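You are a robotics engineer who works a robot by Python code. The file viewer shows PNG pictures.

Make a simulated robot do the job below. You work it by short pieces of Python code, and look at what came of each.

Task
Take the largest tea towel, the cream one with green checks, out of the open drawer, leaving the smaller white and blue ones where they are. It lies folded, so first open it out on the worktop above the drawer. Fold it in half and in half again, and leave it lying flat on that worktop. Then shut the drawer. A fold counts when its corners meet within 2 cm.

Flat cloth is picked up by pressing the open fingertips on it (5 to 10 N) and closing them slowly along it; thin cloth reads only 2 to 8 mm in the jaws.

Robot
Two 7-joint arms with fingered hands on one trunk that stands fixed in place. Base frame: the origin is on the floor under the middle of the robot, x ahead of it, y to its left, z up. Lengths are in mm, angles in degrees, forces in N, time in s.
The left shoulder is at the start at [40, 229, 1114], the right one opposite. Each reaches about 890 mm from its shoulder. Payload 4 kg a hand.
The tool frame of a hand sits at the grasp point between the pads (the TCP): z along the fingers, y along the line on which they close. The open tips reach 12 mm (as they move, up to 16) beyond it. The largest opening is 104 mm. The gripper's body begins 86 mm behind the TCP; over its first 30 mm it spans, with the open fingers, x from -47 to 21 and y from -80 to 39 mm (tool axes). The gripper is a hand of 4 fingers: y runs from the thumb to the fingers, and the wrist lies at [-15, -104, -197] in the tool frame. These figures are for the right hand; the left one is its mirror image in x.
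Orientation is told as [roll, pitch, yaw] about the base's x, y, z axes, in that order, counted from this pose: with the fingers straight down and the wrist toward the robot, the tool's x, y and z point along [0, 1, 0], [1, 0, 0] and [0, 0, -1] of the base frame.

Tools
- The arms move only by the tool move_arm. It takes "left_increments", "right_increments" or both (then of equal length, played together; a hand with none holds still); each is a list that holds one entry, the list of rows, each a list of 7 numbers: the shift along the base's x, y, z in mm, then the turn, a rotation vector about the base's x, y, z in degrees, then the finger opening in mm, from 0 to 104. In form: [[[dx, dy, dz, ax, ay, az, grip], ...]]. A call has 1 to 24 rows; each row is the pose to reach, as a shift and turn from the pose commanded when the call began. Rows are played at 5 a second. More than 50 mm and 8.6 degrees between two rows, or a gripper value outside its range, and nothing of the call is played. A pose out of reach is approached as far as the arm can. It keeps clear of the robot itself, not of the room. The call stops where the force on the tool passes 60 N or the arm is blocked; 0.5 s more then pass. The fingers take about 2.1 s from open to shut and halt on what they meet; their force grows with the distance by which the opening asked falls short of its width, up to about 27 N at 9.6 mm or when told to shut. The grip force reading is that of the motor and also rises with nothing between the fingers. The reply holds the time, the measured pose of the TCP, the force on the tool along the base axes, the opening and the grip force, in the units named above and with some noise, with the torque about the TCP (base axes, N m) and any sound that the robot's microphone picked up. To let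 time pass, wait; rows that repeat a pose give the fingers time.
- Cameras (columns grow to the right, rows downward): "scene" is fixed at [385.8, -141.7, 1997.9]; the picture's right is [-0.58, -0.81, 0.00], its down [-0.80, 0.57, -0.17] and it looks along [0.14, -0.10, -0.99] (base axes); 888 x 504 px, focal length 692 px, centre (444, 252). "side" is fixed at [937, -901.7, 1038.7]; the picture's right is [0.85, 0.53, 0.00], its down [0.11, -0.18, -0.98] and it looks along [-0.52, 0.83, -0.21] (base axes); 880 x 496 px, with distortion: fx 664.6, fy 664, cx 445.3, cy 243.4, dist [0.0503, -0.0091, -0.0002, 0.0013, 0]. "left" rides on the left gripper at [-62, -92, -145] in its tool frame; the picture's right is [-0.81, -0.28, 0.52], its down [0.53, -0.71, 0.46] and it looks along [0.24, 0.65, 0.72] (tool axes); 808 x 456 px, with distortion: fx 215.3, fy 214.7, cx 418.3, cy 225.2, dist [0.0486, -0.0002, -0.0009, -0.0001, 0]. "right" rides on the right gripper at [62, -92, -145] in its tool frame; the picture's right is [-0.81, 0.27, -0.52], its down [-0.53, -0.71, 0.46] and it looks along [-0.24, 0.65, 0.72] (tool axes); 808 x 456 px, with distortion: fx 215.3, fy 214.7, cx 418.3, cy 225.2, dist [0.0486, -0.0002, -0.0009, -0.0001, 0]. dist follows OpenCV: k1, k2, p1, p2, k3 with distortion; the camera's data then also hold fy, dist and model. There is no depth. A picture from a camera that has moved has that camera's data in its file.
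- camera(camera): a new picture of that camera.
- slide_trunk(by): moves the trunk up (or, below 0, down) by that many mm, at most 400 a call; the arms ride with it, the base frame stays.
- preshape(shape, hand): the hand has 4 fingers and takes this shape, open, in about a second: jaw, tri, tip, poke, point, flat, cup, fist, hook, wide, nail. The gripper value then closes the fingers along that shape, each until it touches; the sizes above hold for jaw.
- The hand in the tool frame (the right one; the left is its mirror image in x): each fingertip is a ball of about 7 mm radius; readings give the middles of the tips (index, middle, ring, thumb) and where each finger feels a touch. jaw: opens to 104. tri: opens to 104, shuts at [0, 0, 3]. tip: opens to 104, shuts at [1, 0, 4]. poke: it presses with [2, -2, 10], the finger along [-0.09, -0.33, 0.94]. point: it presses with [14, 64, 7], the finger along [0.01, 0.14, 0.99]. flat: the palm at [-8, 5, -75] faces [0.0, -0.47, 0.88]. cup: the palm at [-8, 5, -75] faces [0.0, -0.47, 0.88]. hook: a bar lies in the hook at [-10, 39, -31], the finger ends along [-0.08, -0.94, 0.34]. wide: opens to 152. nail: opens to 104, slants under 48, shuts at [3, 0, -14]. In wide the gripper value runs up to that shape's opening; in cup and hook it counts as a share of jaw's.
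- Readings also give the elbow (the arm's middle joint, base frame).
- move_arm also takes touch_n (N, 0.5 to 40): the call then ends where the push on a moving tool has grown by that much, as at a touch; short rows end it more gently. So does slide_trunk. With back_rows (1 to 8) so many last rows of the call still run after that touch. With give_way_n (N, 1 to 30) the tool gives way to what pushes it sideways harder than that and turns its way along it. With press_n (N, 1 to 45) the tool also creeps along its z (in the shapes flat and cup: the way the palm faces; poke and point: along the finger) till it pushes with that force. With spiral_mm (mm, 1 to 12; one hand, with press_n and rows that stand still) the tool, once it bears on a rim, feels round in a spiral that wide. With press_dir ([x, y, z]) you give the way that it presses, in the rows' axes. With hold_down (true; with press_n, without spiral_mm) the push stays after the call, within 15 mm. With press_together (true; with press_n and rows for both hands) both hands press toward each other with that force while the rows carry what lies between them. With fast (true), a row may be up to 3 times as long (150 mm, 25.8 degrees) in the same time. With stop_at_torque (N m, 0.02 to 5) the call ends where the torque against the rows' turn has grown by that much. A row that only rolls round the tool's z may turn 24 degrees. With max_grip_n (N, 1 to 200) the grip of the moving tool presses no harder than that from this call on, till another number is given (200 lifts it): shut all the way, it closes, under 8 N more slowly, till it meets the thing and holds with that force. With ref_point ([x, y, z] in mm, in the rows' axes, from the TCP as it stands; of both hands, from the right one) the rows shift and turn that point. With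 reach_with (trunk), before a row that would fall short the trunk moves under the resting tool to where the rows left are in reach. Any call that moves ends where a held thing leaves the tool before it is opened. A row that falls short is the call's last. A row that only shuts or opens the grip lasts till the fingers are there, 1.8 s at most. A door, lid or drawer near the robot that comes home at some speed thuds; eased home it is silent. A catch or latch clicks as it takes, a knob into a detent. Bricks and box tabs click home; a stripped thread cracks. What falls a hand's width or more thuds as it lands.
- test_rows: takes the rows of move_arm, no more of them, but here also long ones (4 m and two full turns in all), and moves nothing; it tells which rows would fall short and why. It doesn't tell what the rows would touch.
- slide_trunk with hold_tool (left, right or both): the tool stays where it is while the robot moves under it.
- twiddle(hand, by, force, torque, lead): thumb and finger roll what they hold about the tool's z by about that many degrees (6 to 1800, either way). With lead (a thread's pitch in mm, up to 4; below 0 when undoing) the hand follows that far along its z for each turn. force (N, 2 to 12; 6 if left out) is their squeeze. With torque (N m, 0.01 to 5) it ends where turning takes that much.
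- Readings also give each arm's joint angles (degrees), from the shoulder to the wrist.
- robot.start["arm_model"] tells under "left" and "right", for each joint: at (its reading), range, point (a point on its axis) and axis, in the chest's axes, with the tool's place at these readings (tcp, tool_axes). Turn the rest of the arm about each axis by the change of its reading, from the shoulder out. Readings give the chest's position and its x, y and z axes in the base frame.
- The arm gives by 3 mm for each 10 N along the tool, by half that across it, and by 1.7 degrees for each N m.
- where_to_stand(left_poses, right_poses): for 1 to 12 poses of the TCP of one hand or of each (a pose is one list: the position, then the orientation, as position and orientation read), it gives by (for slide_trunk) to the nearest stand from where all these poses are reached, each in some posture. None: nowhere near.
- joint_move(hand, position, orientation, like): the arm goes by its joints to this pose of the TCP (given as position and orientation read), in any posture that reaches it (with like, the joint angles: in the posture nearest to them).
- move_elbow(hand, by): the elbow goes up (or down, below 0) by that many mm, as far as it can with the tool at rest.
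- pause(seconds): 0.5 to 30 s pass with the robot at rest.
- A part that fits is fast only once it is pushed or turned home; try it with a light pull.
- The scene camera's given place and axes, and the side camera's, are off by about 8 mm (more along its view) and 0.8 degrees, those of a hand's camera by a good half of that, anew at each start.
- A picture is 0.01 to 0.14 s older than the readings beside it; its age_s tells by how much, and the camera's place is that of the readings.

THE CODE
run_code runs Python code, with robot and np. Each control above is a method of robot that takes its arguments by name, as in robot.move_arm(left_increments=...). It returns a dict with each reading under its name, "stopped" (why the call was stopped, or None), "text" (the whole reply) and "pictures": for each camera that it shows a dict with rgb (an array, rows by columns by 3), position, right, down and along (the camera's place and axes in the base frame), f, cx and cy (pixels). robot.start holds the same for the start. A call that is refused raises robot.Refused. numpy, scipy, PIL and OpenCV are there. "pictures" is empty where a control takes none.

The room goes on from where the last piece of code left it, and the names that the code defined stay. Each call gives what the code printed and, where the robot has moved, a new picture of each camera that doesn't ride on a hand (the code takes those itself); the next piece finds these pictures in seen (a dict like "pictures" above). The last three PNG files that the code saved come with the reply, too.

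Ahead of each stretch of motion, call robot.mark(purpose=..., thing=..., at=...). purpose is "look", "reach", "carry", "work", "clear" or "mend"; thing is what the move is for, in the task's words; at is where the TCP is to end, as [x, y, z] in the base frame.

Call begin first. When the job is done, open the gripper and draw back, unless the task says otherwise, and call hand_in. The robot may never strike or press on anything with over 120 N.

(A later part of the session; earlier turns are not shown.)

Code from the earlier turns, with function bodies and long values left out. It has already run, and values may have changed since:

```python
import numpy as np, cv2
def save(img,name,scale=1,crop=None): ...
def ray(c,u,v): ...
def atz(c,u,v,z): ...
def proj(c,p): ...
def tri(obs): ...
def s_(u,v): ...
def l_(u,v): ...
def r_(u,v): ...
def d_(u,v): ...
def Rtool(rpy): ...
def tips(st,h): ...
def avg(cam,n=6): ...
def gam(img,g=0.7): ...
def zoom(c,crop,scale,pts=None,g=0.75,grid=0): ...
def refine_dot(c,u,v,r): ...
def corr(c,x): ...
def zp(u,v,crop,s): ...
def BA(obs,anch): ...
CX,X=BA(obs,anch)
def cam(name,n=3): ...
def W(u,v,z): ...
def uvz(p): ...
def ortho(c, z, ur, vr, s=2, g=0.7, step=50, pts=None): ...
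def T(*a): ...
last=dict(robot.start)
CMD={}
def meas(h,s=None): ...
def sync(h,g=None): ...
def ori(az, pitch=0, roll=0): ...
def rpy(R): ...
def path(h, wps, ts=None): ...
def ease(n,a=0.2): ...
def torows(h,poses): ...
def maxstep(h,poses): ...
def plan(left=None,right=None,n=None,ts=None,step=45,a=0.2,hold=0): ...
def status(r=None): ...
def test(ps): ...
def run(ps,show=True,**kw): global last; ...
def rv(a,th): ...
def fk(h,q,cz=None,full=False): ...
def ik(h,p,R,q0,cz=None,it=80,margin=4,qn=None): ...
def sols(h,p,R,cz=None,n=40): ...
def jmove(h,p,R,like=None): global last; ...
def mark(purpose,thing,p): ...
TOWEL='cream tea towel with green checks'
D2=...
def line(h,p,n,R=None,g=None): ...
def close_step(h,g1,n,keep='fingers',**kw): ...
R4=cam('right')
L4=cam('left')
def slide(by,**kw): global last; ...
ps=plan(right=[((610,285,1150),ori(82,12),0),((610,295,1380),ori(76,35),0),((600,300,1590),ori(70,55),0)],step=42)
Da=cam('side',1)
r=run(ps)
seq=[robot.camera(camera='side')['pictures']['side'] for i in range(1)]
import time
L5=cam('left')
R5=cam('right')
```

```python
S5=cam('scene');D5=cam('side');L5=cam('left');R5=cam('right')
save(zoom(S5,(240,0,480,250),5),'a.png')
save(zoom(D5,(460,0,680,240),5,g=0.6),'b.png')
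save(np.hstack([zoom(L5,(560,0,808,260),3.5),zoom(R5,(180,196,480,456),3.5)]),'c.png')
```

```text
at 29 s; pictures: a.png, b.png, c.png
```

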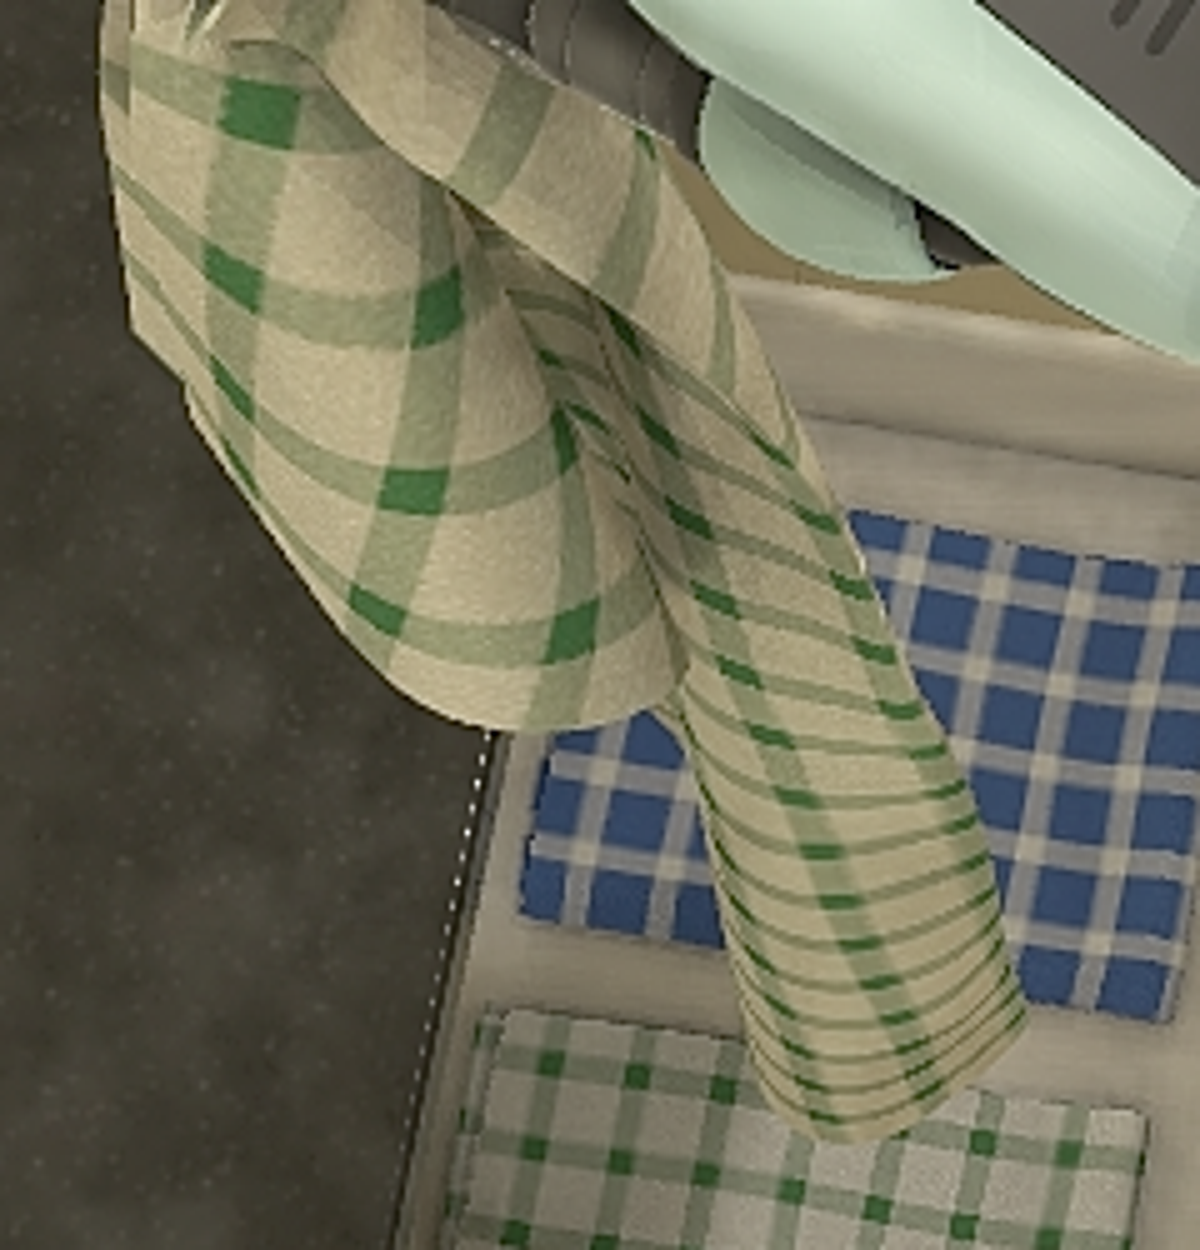

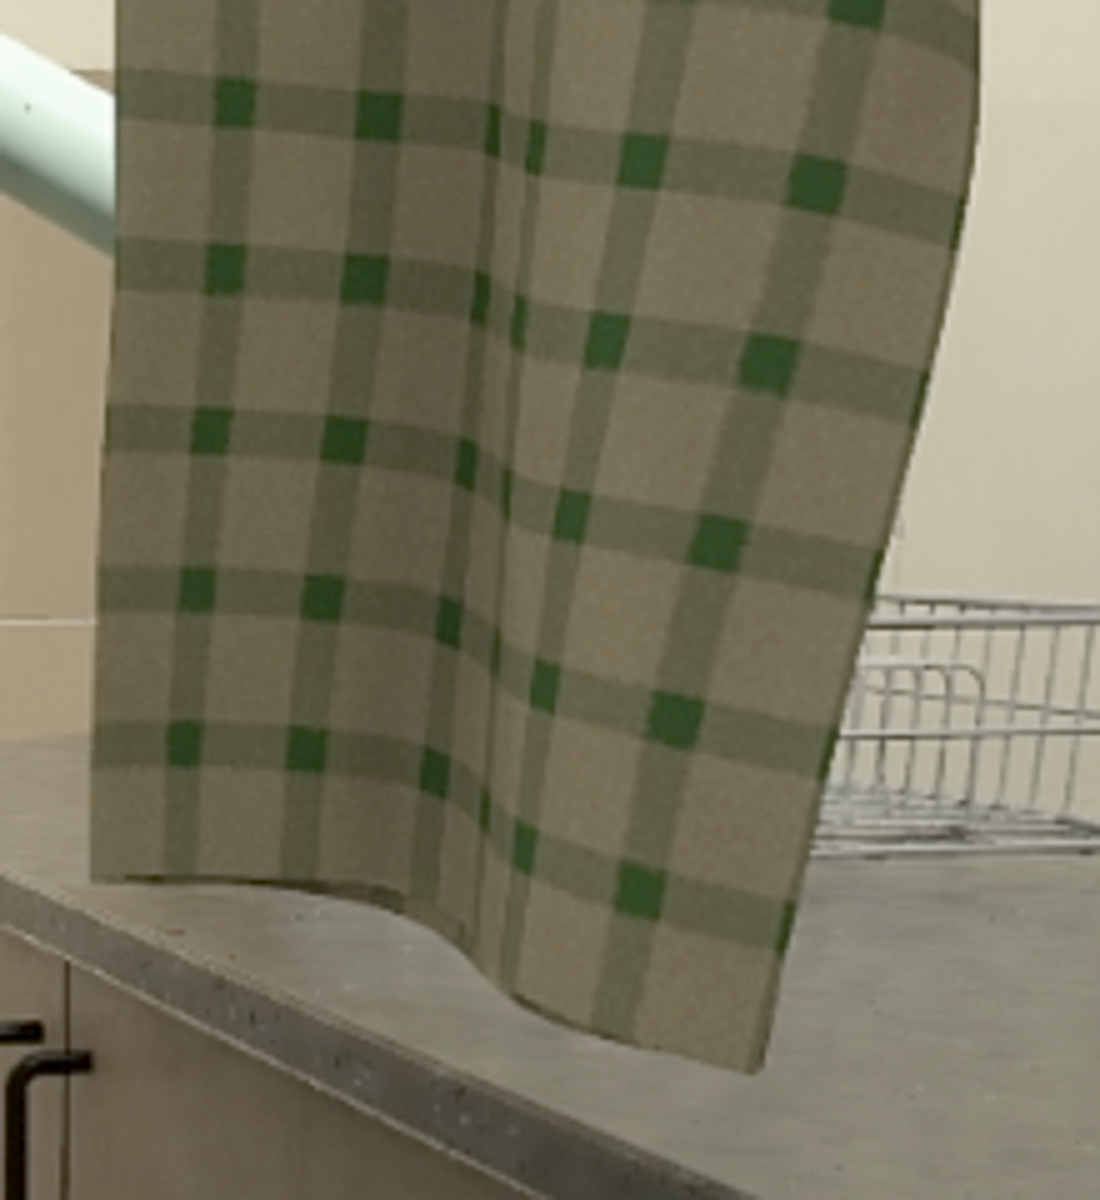

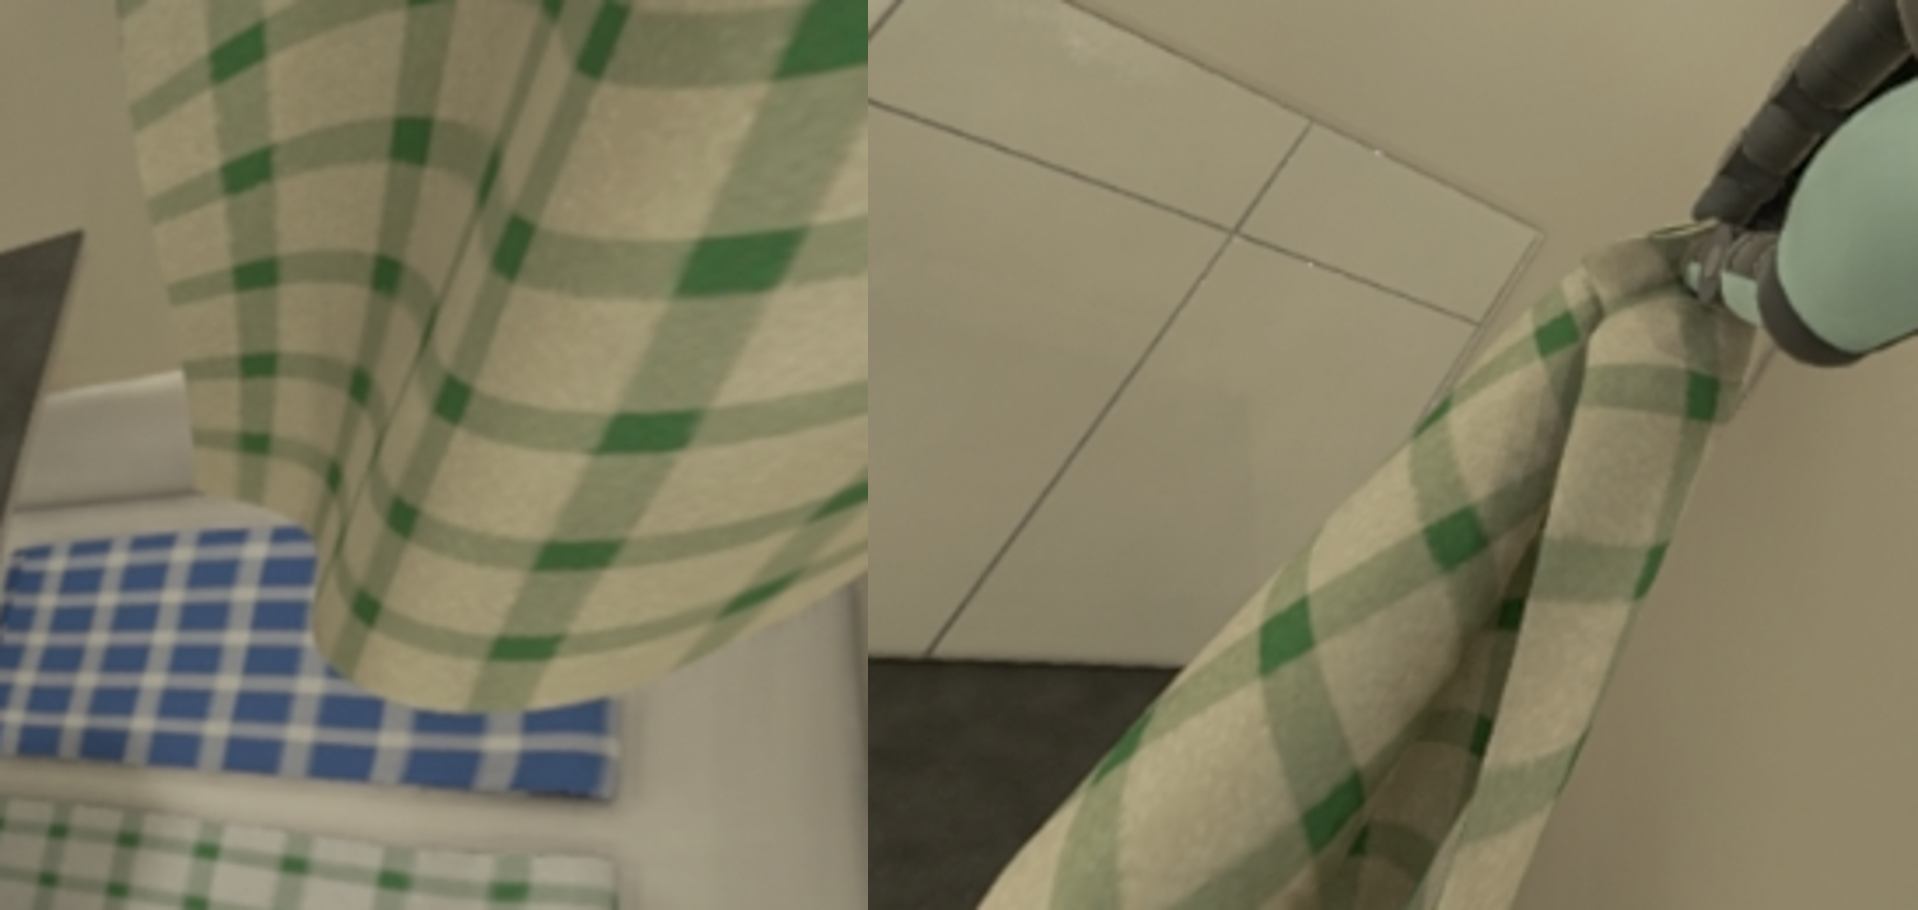

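```python
def TT(*a):
    p,e=tri(a);return uvz(p),e
print('free corner',TT((D5,*zp(757,1073,(460,0),5)),(L5,*zp(197,490,(560,0),3.5))))
print('crease end',TT((D5,*zp(92,882,(460,0),5)),(S5,*zp(1027,1025,(240,0),5))))
save(zoom(L5,(140,400,300,456),8),'a.png')
Dn=corr(D2,CX['D'])
save(zoom(Dn,(520,105,720,195),7),'b.png')
for uv in [(239,429),(213,433)]:
    o,d=ray(L5,*uv)
    print([uvz(o+d*(z-o[2])/d[2]) for z in (860,900,950,990)])
o,d=ray(Dn,703.5,123)
print([uvz(o+d*(z-o[2])/d[2]) for z in (970,980,990,1000)])
```

```text
free corner (array([682.1, 339.8, 922.8]), [0.4, 0.4])
crease end (array([608. , 217.9, 956.7]), [0.2, 0.2])
[array([-58.6, 939.5, 860. ]), array([-15.4, 879.2, 900. ]), array([ 38.7, 803.8, 950. ]), array([ 81.9, 743.6, 990. ])]
[array([-117.2, 1028.7,  860. ]), array([-68. , 959.4, 900. ]), array([ -6.6, 872.7, 950. ]), array([ 42.6, 803.4, 990. ])]
[array([-273.5, 1078.6,  970. ]), array([-56.3, 932.5, 980. ]), array([160.9, 786.5, 990. ]), array([ 378. ,  640.5, 1000. ])]
at 29 s; pictures: a.png, b.png
```

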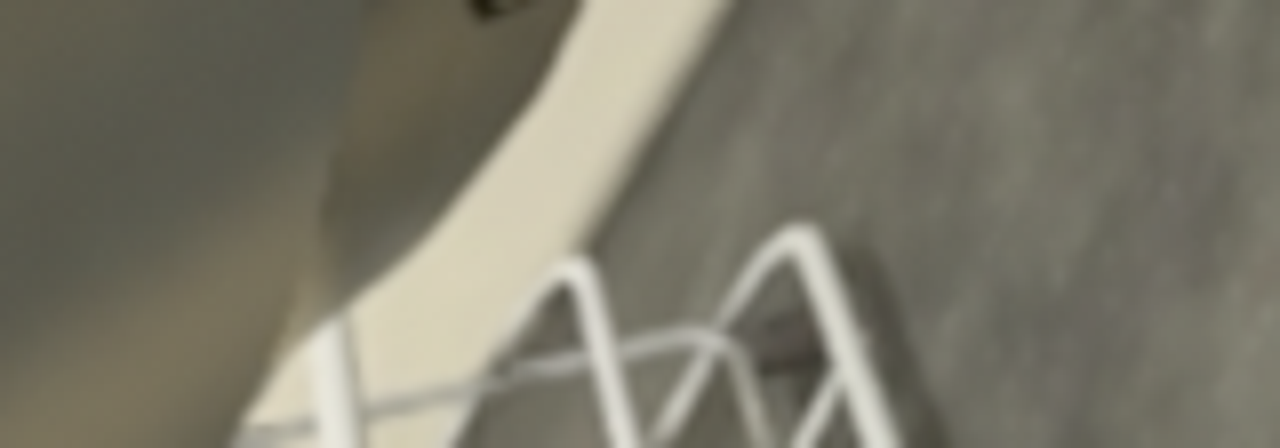

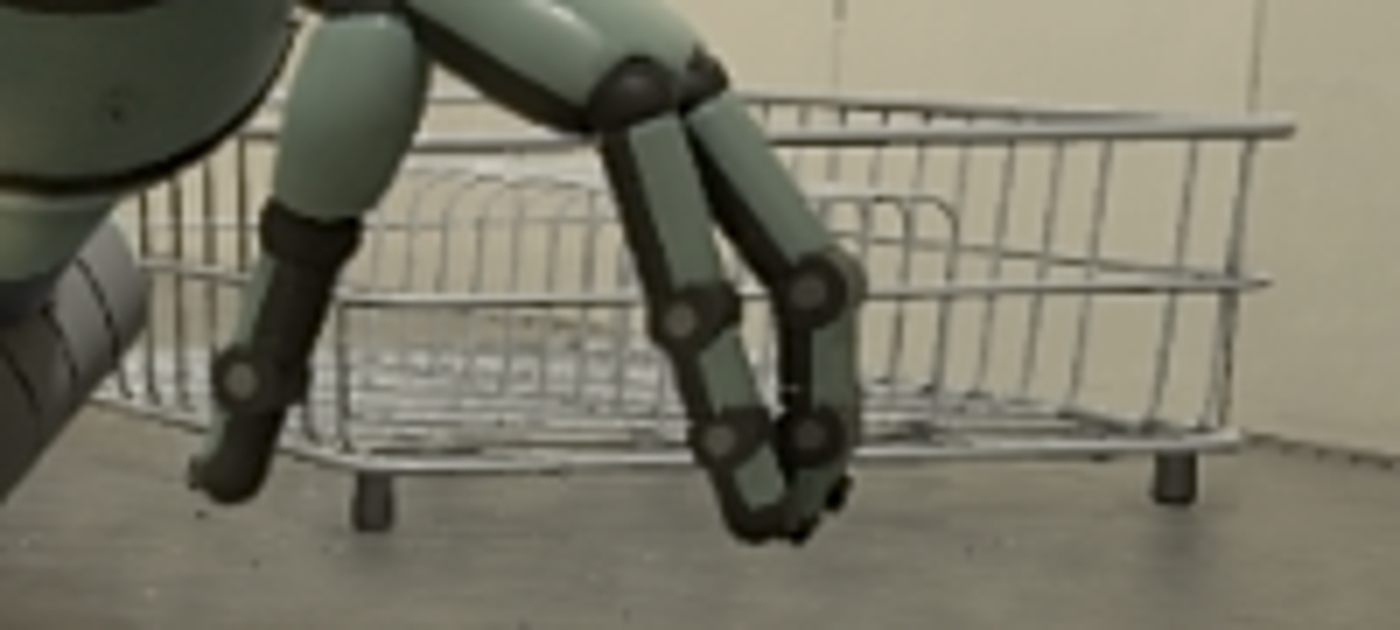

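```python
ps=plan(right=[((590,440,1580),ori(78,60),0),((565,555,1555),ori(86,66),0)],left=[((170,600,1130),ori(58,5),90),((-80,650,1130),ori(70,10),70)],step=45,n=14)
print([maxstep(h,p) for h,p in ps.items()])
test(ps)
sv={h:list(CMD[h]) for h in CMD}
full={'right':ps['right'][1::2]}
CMD['right']=list(ps['right'][-1])
lay=plan(right=[((520,565,1460),ori(88,62),0),((290,575,1170),ori(100,48),0),((25,580,885),ori(110,35),0)],step=45)
CMD.update(sv)
test({'right':full['right']+lay['right'][1::2]+lay['right'][-1:]})
```

```text
[(np.float64(44.7802542650065), np.float64(2.3208223309574736)), (np.float64(22.05636116500481), np.float64(1.8226279787258908))]
14 rows: every row is in reach
left fingertips at the last pose, as now bent (base frame): [[456.0, 537.0, 1138.0], [450.0, 553.0, 1137.0], [443.0, 569.0, 1141.0], [349.0, 494.0, 1118.0]]
right fingertips at the last pose, as now bent (base frame): [[797.0, 4.0, 1562.0], [805.0, -6.0, 1560.0], [811.0, -22.0, 1556.0], [792.0, -4.0, 1548.0]]
19 rows: right hand would fall short: row 12, 13, 14, 15, 16, 17, 18, 19 (row 12: the arm would meet the other arm; short by 72.0 mm and 3.0 degrees; another posture of the arm reaches the last pose; with reach_with the robot looks for a place from which the rows are in reach)
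right fingertips at the last pose, as now bent (base frame): [[430.0, 407.0, 886.0], [441.0, 400.0, 885.0], [452.0, 387.0, 884.0], [426.0, 392.0, 879.0]]
at 29 s; pictures: scene, side
```

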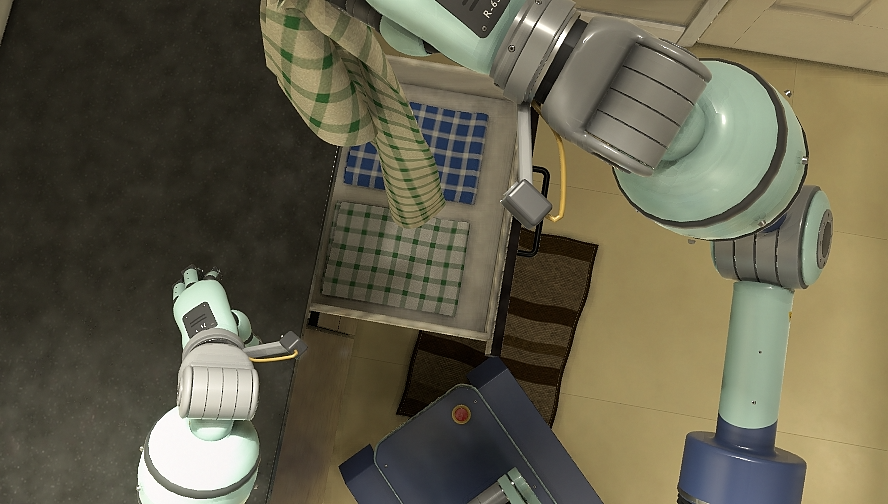

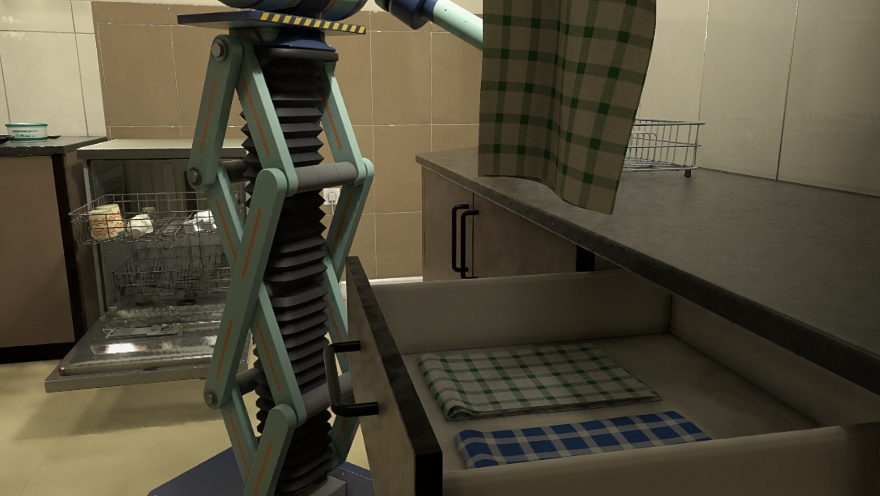

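```python
mark('carry',TOWEL,(25,580,885))
r=run(ps)
time.sleep(1.5)
S6=cam('scene',1);D6=cam('side',1);L6=cam('left',1)
save(zoom(D6,(560,0,880,300),3,g=0.6),'a.png');save(zoom(L6,(0,0,808,456),2),'b.png')
lay=plan(right=[((520,565,1460),ori(88,62),0),((290,575,1170),ori(100,48),0),((25,580,885),ori(110,35),0)],step=45)
test(lay)
```

```text
t 32.6 chest z 1295.7
left uvz [ -81.   651.2 1129.7] rpy [0.0, -10.0, 25.1] F [ 0.4 -0.4  0.3] w 71.4 gf 0.1 elbow [-353.7  377.9 1108.2] q [-13.8, 52.9, 44.4, 131.9, 45.7, -92.3, 30.3]
right uvz [ 563.7  555.  1552. ] rpy [0.2, -65.9, 41.6] F [-0.8 -0.3 -0.1] w 3.7 gf 26.8 elbow [ 451.1   78.4 1362. ] q [96.6, 8.9, -41.2, 47.1, 83.8, -28.3, -22.2]
23 rows: every row is in reach
right fingertips at the last pose, as now bent (base frame): [[430.0, 406.0, 886.0], [441.0, 400.0, 885.0], [452.0, 387.0, 884.0], [426.0, 393.0, 880.0]]
at 36 s; pictures: scene, side, a.png, b.png
```

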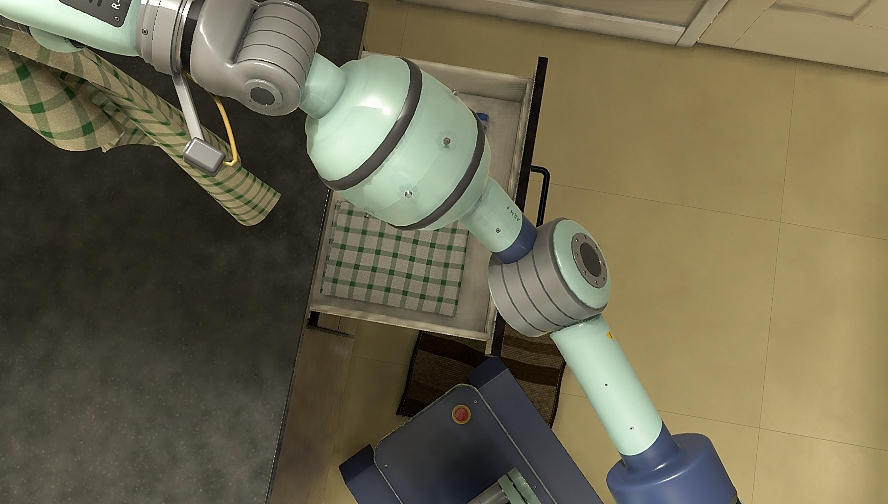

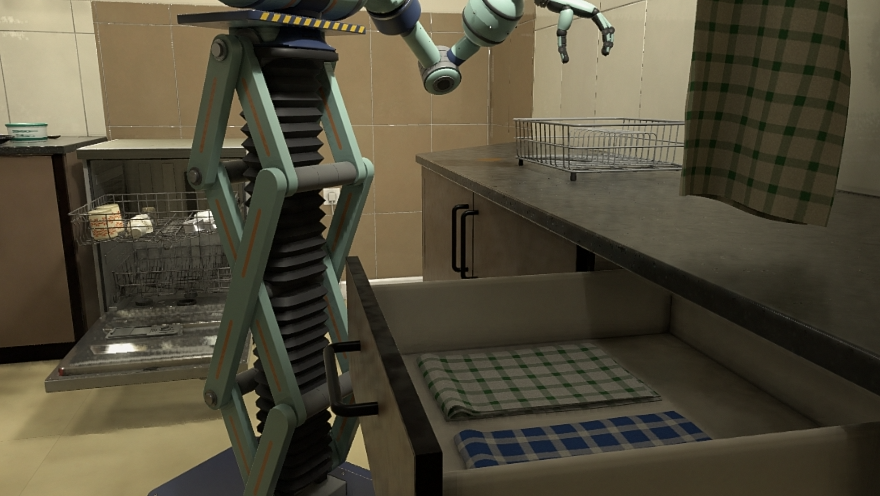

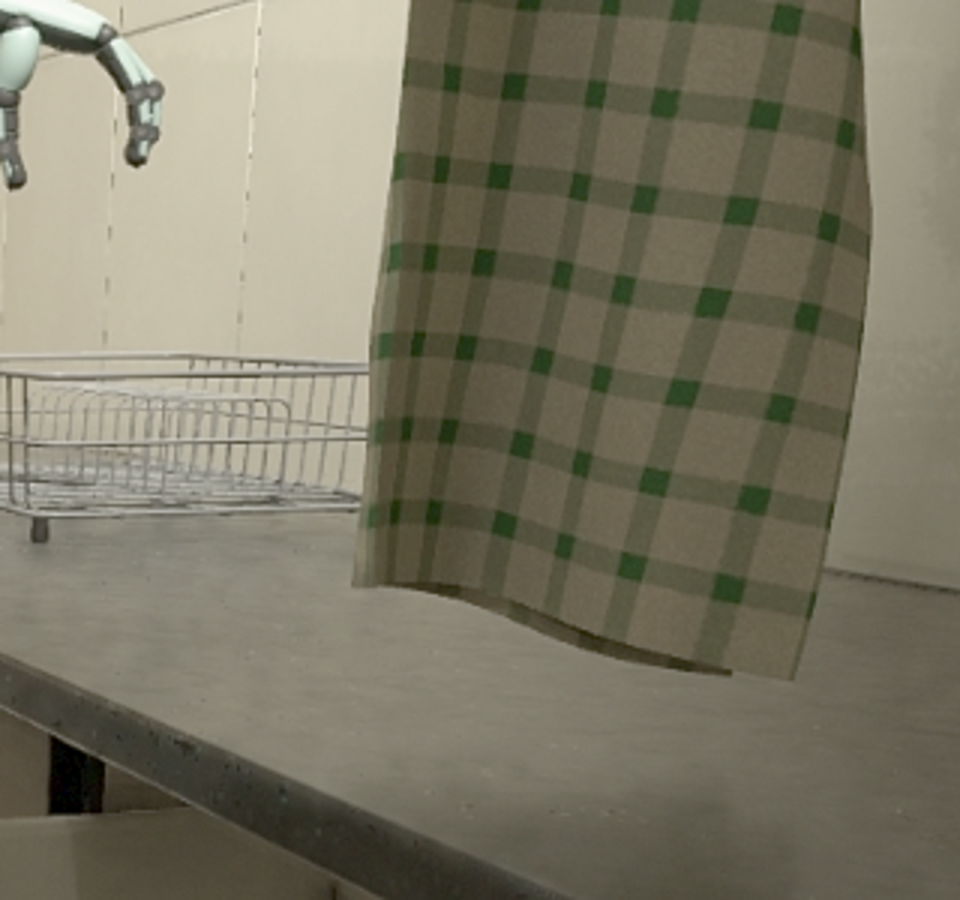

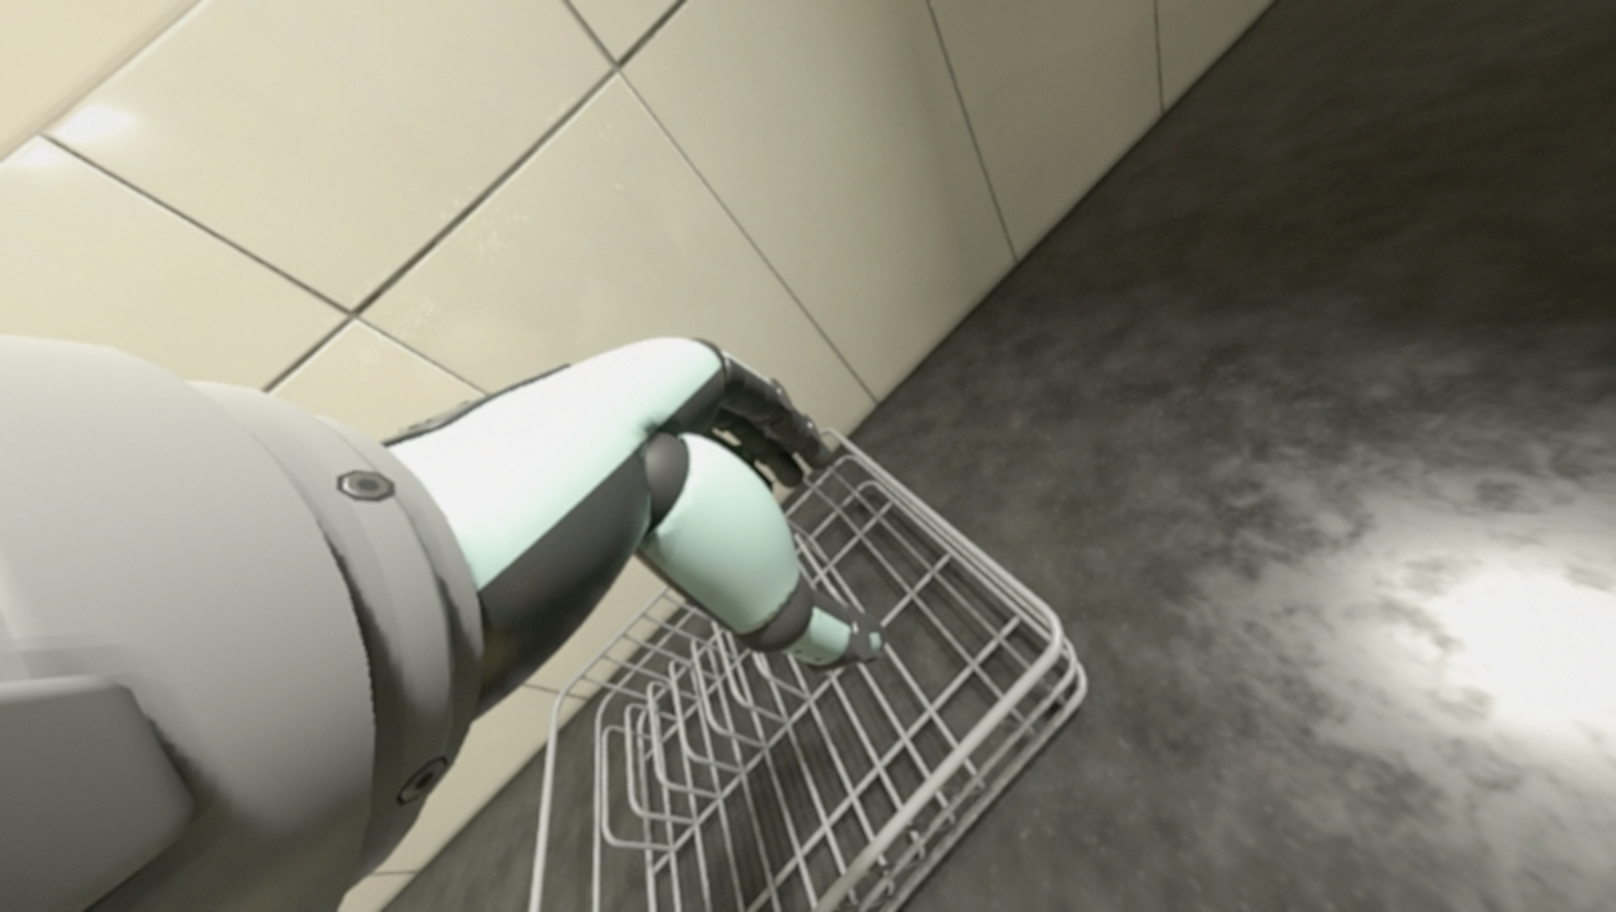

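```python
print('rack rim corner',uvz(atz(L6,530,316,980)),uvz(atz(L6,416,215,980)),'bottom',uvz(atz(L6,542,343,880)))
r=run({'right':lay['right'][:16]})
S7=cam('scene',1);D7=cam('side',1);L7=cam('left',1);R7=cam('right',1)
save(ortho(S7,862,(-50,850),(350,1000),1.5),'a.png');save(zoom(D7,(480,0,880,330),3,g=0.6),'b.png');save(zoom(L7,(0,0,808,456),2),'c.png')
```

```text
rack rim corner [-36.6 617.  980. ] [-30.1 913.3 980. ] bottom [-46.3 620.  880. ]
t 41.8 chest z 1297.6
left uvz [ -81.2  651.4 1129.6] rpy [0.0, -10.0, 25.1] F [-1.  -0.4  0.2] w 71.4 gf 0.1 elbow [-352.7  377.6 1106.2] q [-13.9, 52.8, 44.3, 131.9, 45.6, -92.1, 30.2]
right uvz [ 187.3  580.2 1050.7] rpy [0.0, -43.1, 59.1] F [-0.2  0.9  0.4] w 3.6 gf 27.4 elbow [ 337.3   73.8 1066.3] q [45.4, -2.2, -63.2, 84.1, 20.6, -26.8, 18.6]
at 42 s; pictures: scene, side, a.png, b.png, c.png
```

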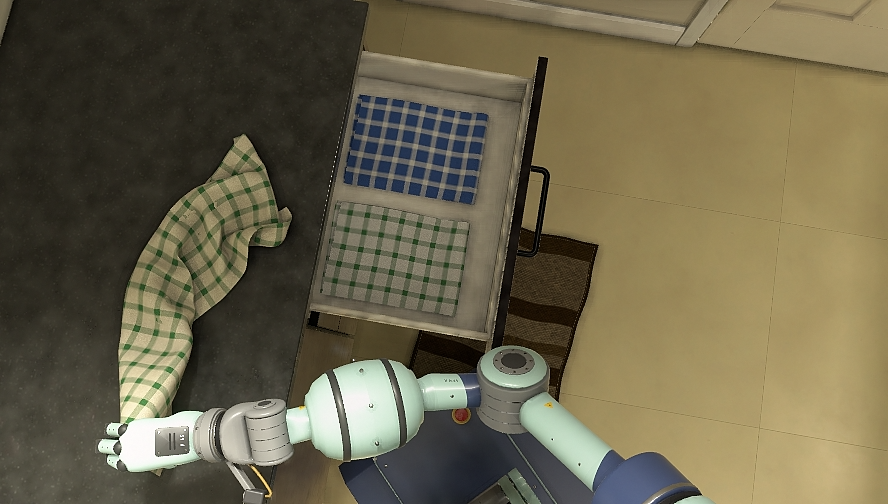

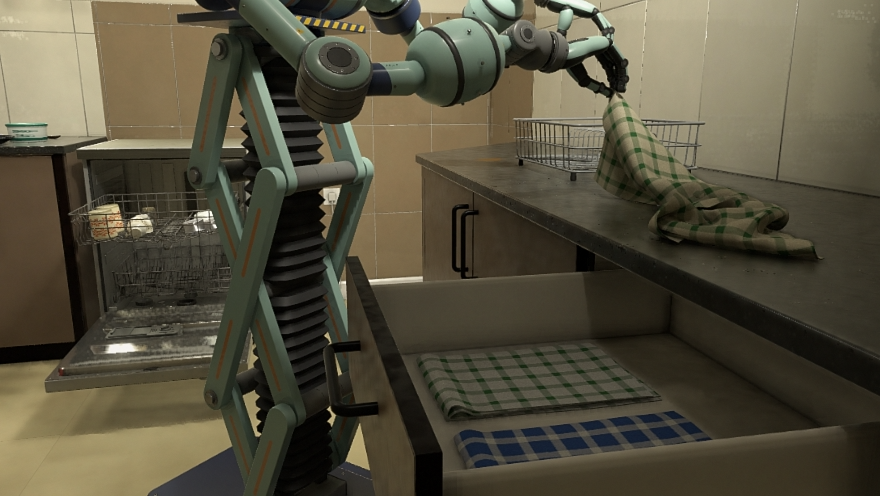

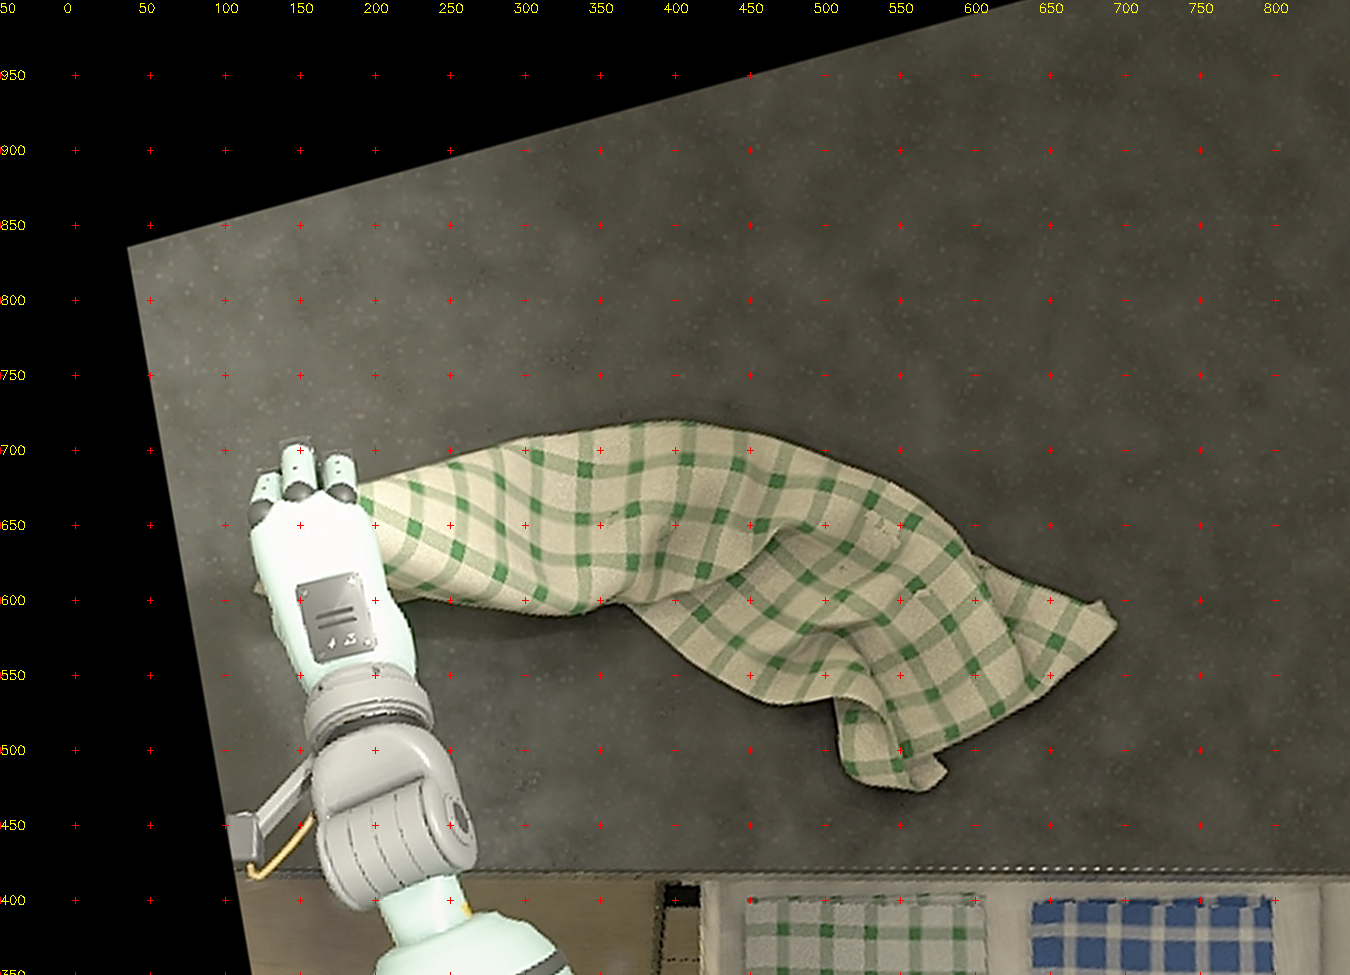

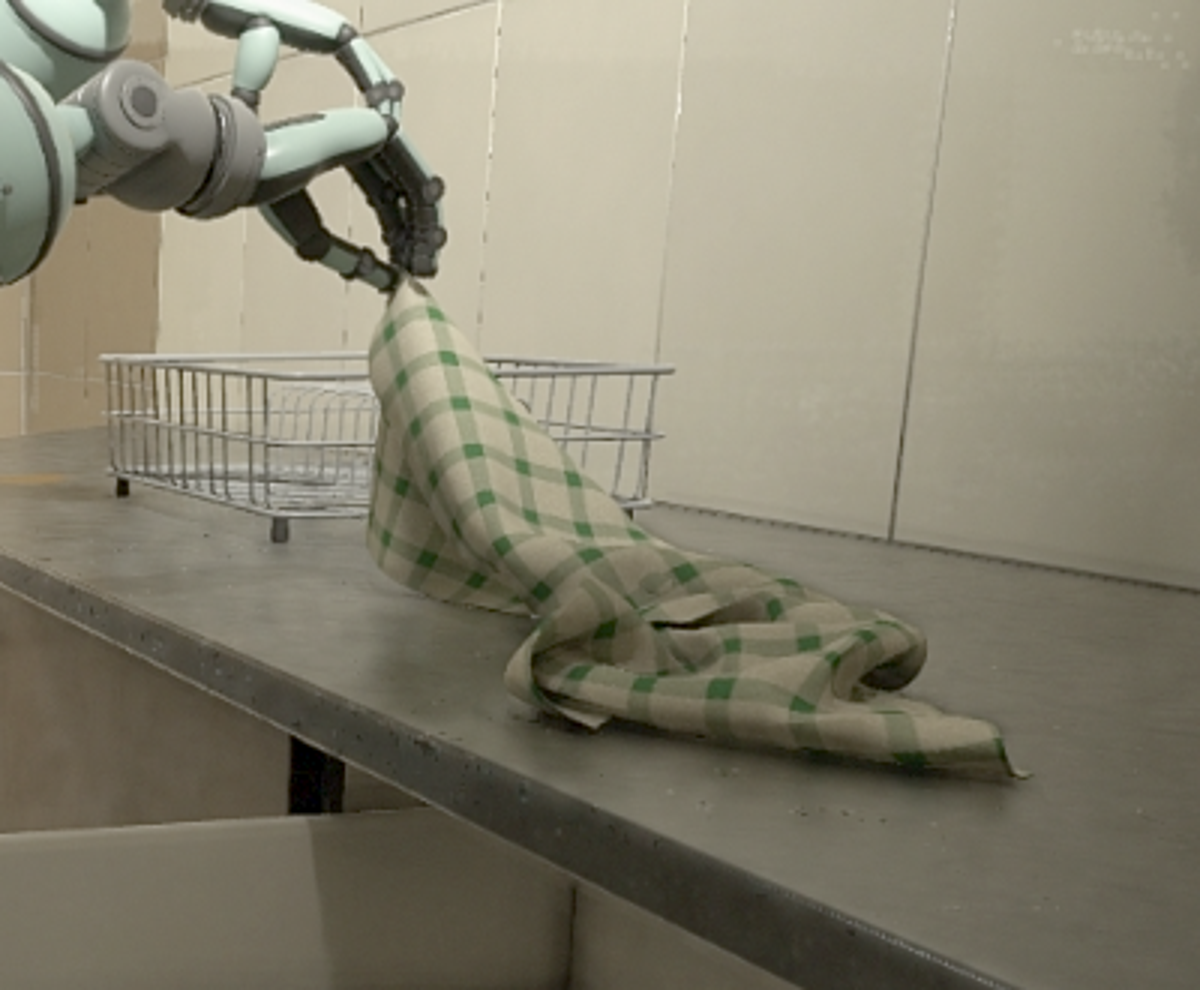

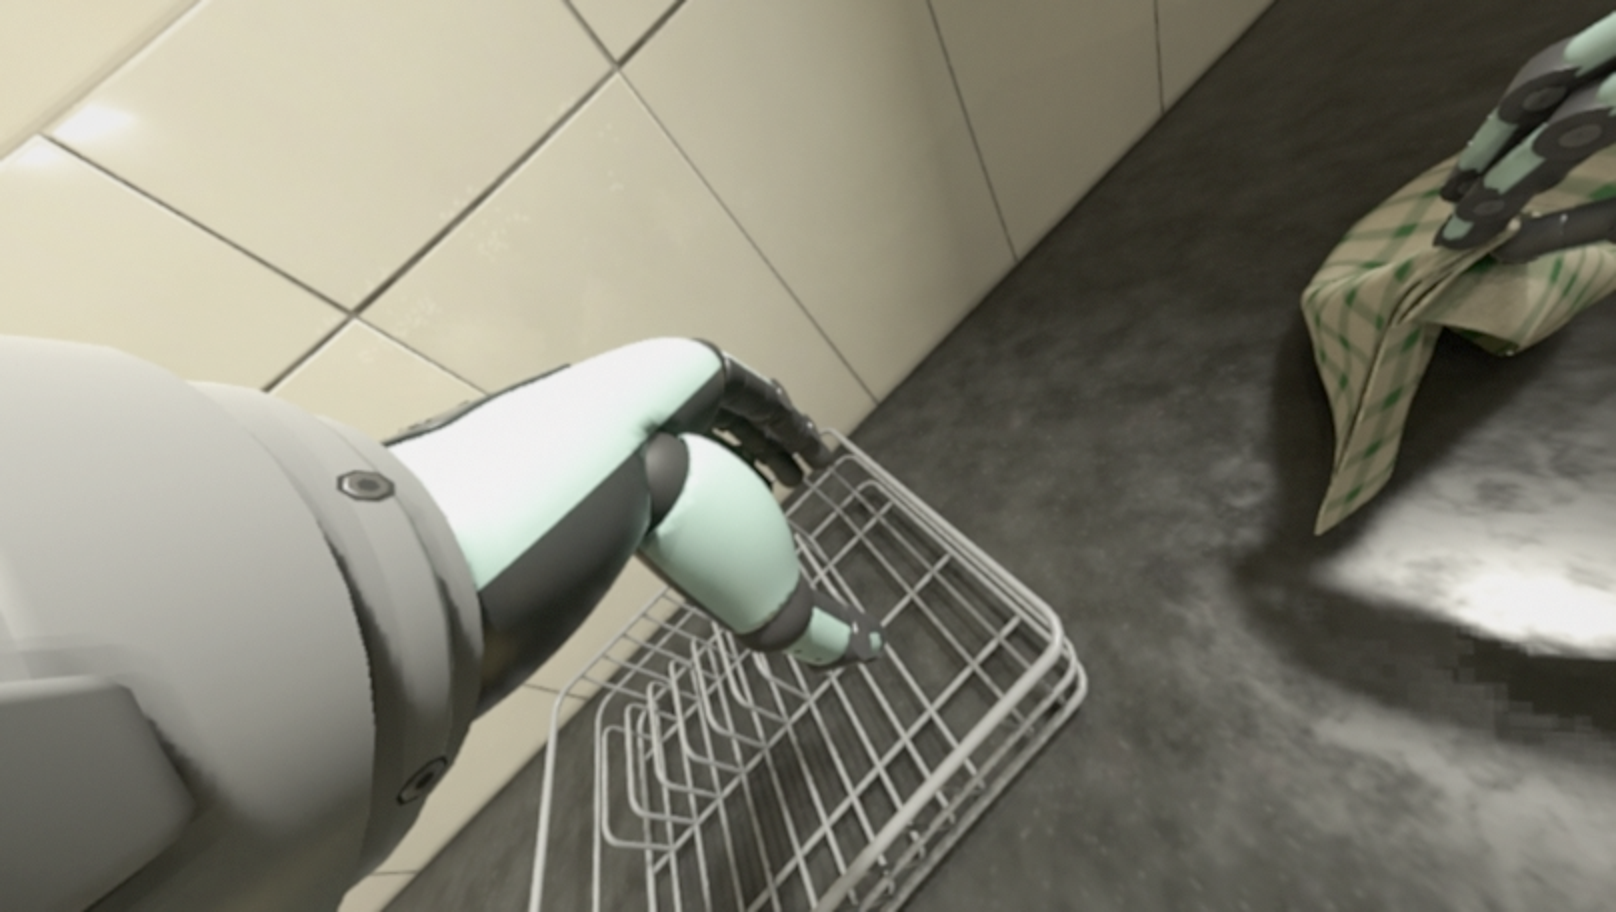

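```python
S7=cam('scene',4);D7=cam('side',4);L7=cam('left',6);R7=cam('right',6)
save(zoom(L7,(630,70,808,290),6),'a.png');save(zoom(R7,(0,100,520,456),3),'b.png')
save(np.hstack([zoom(S7,(200,120,310,260),7,g=0.7),zoom(D7,(700,170,840,310),7,g=0.6)]),'c.png')
```

```text
at 43 s; pictures: a.png, b.png, c.png
```

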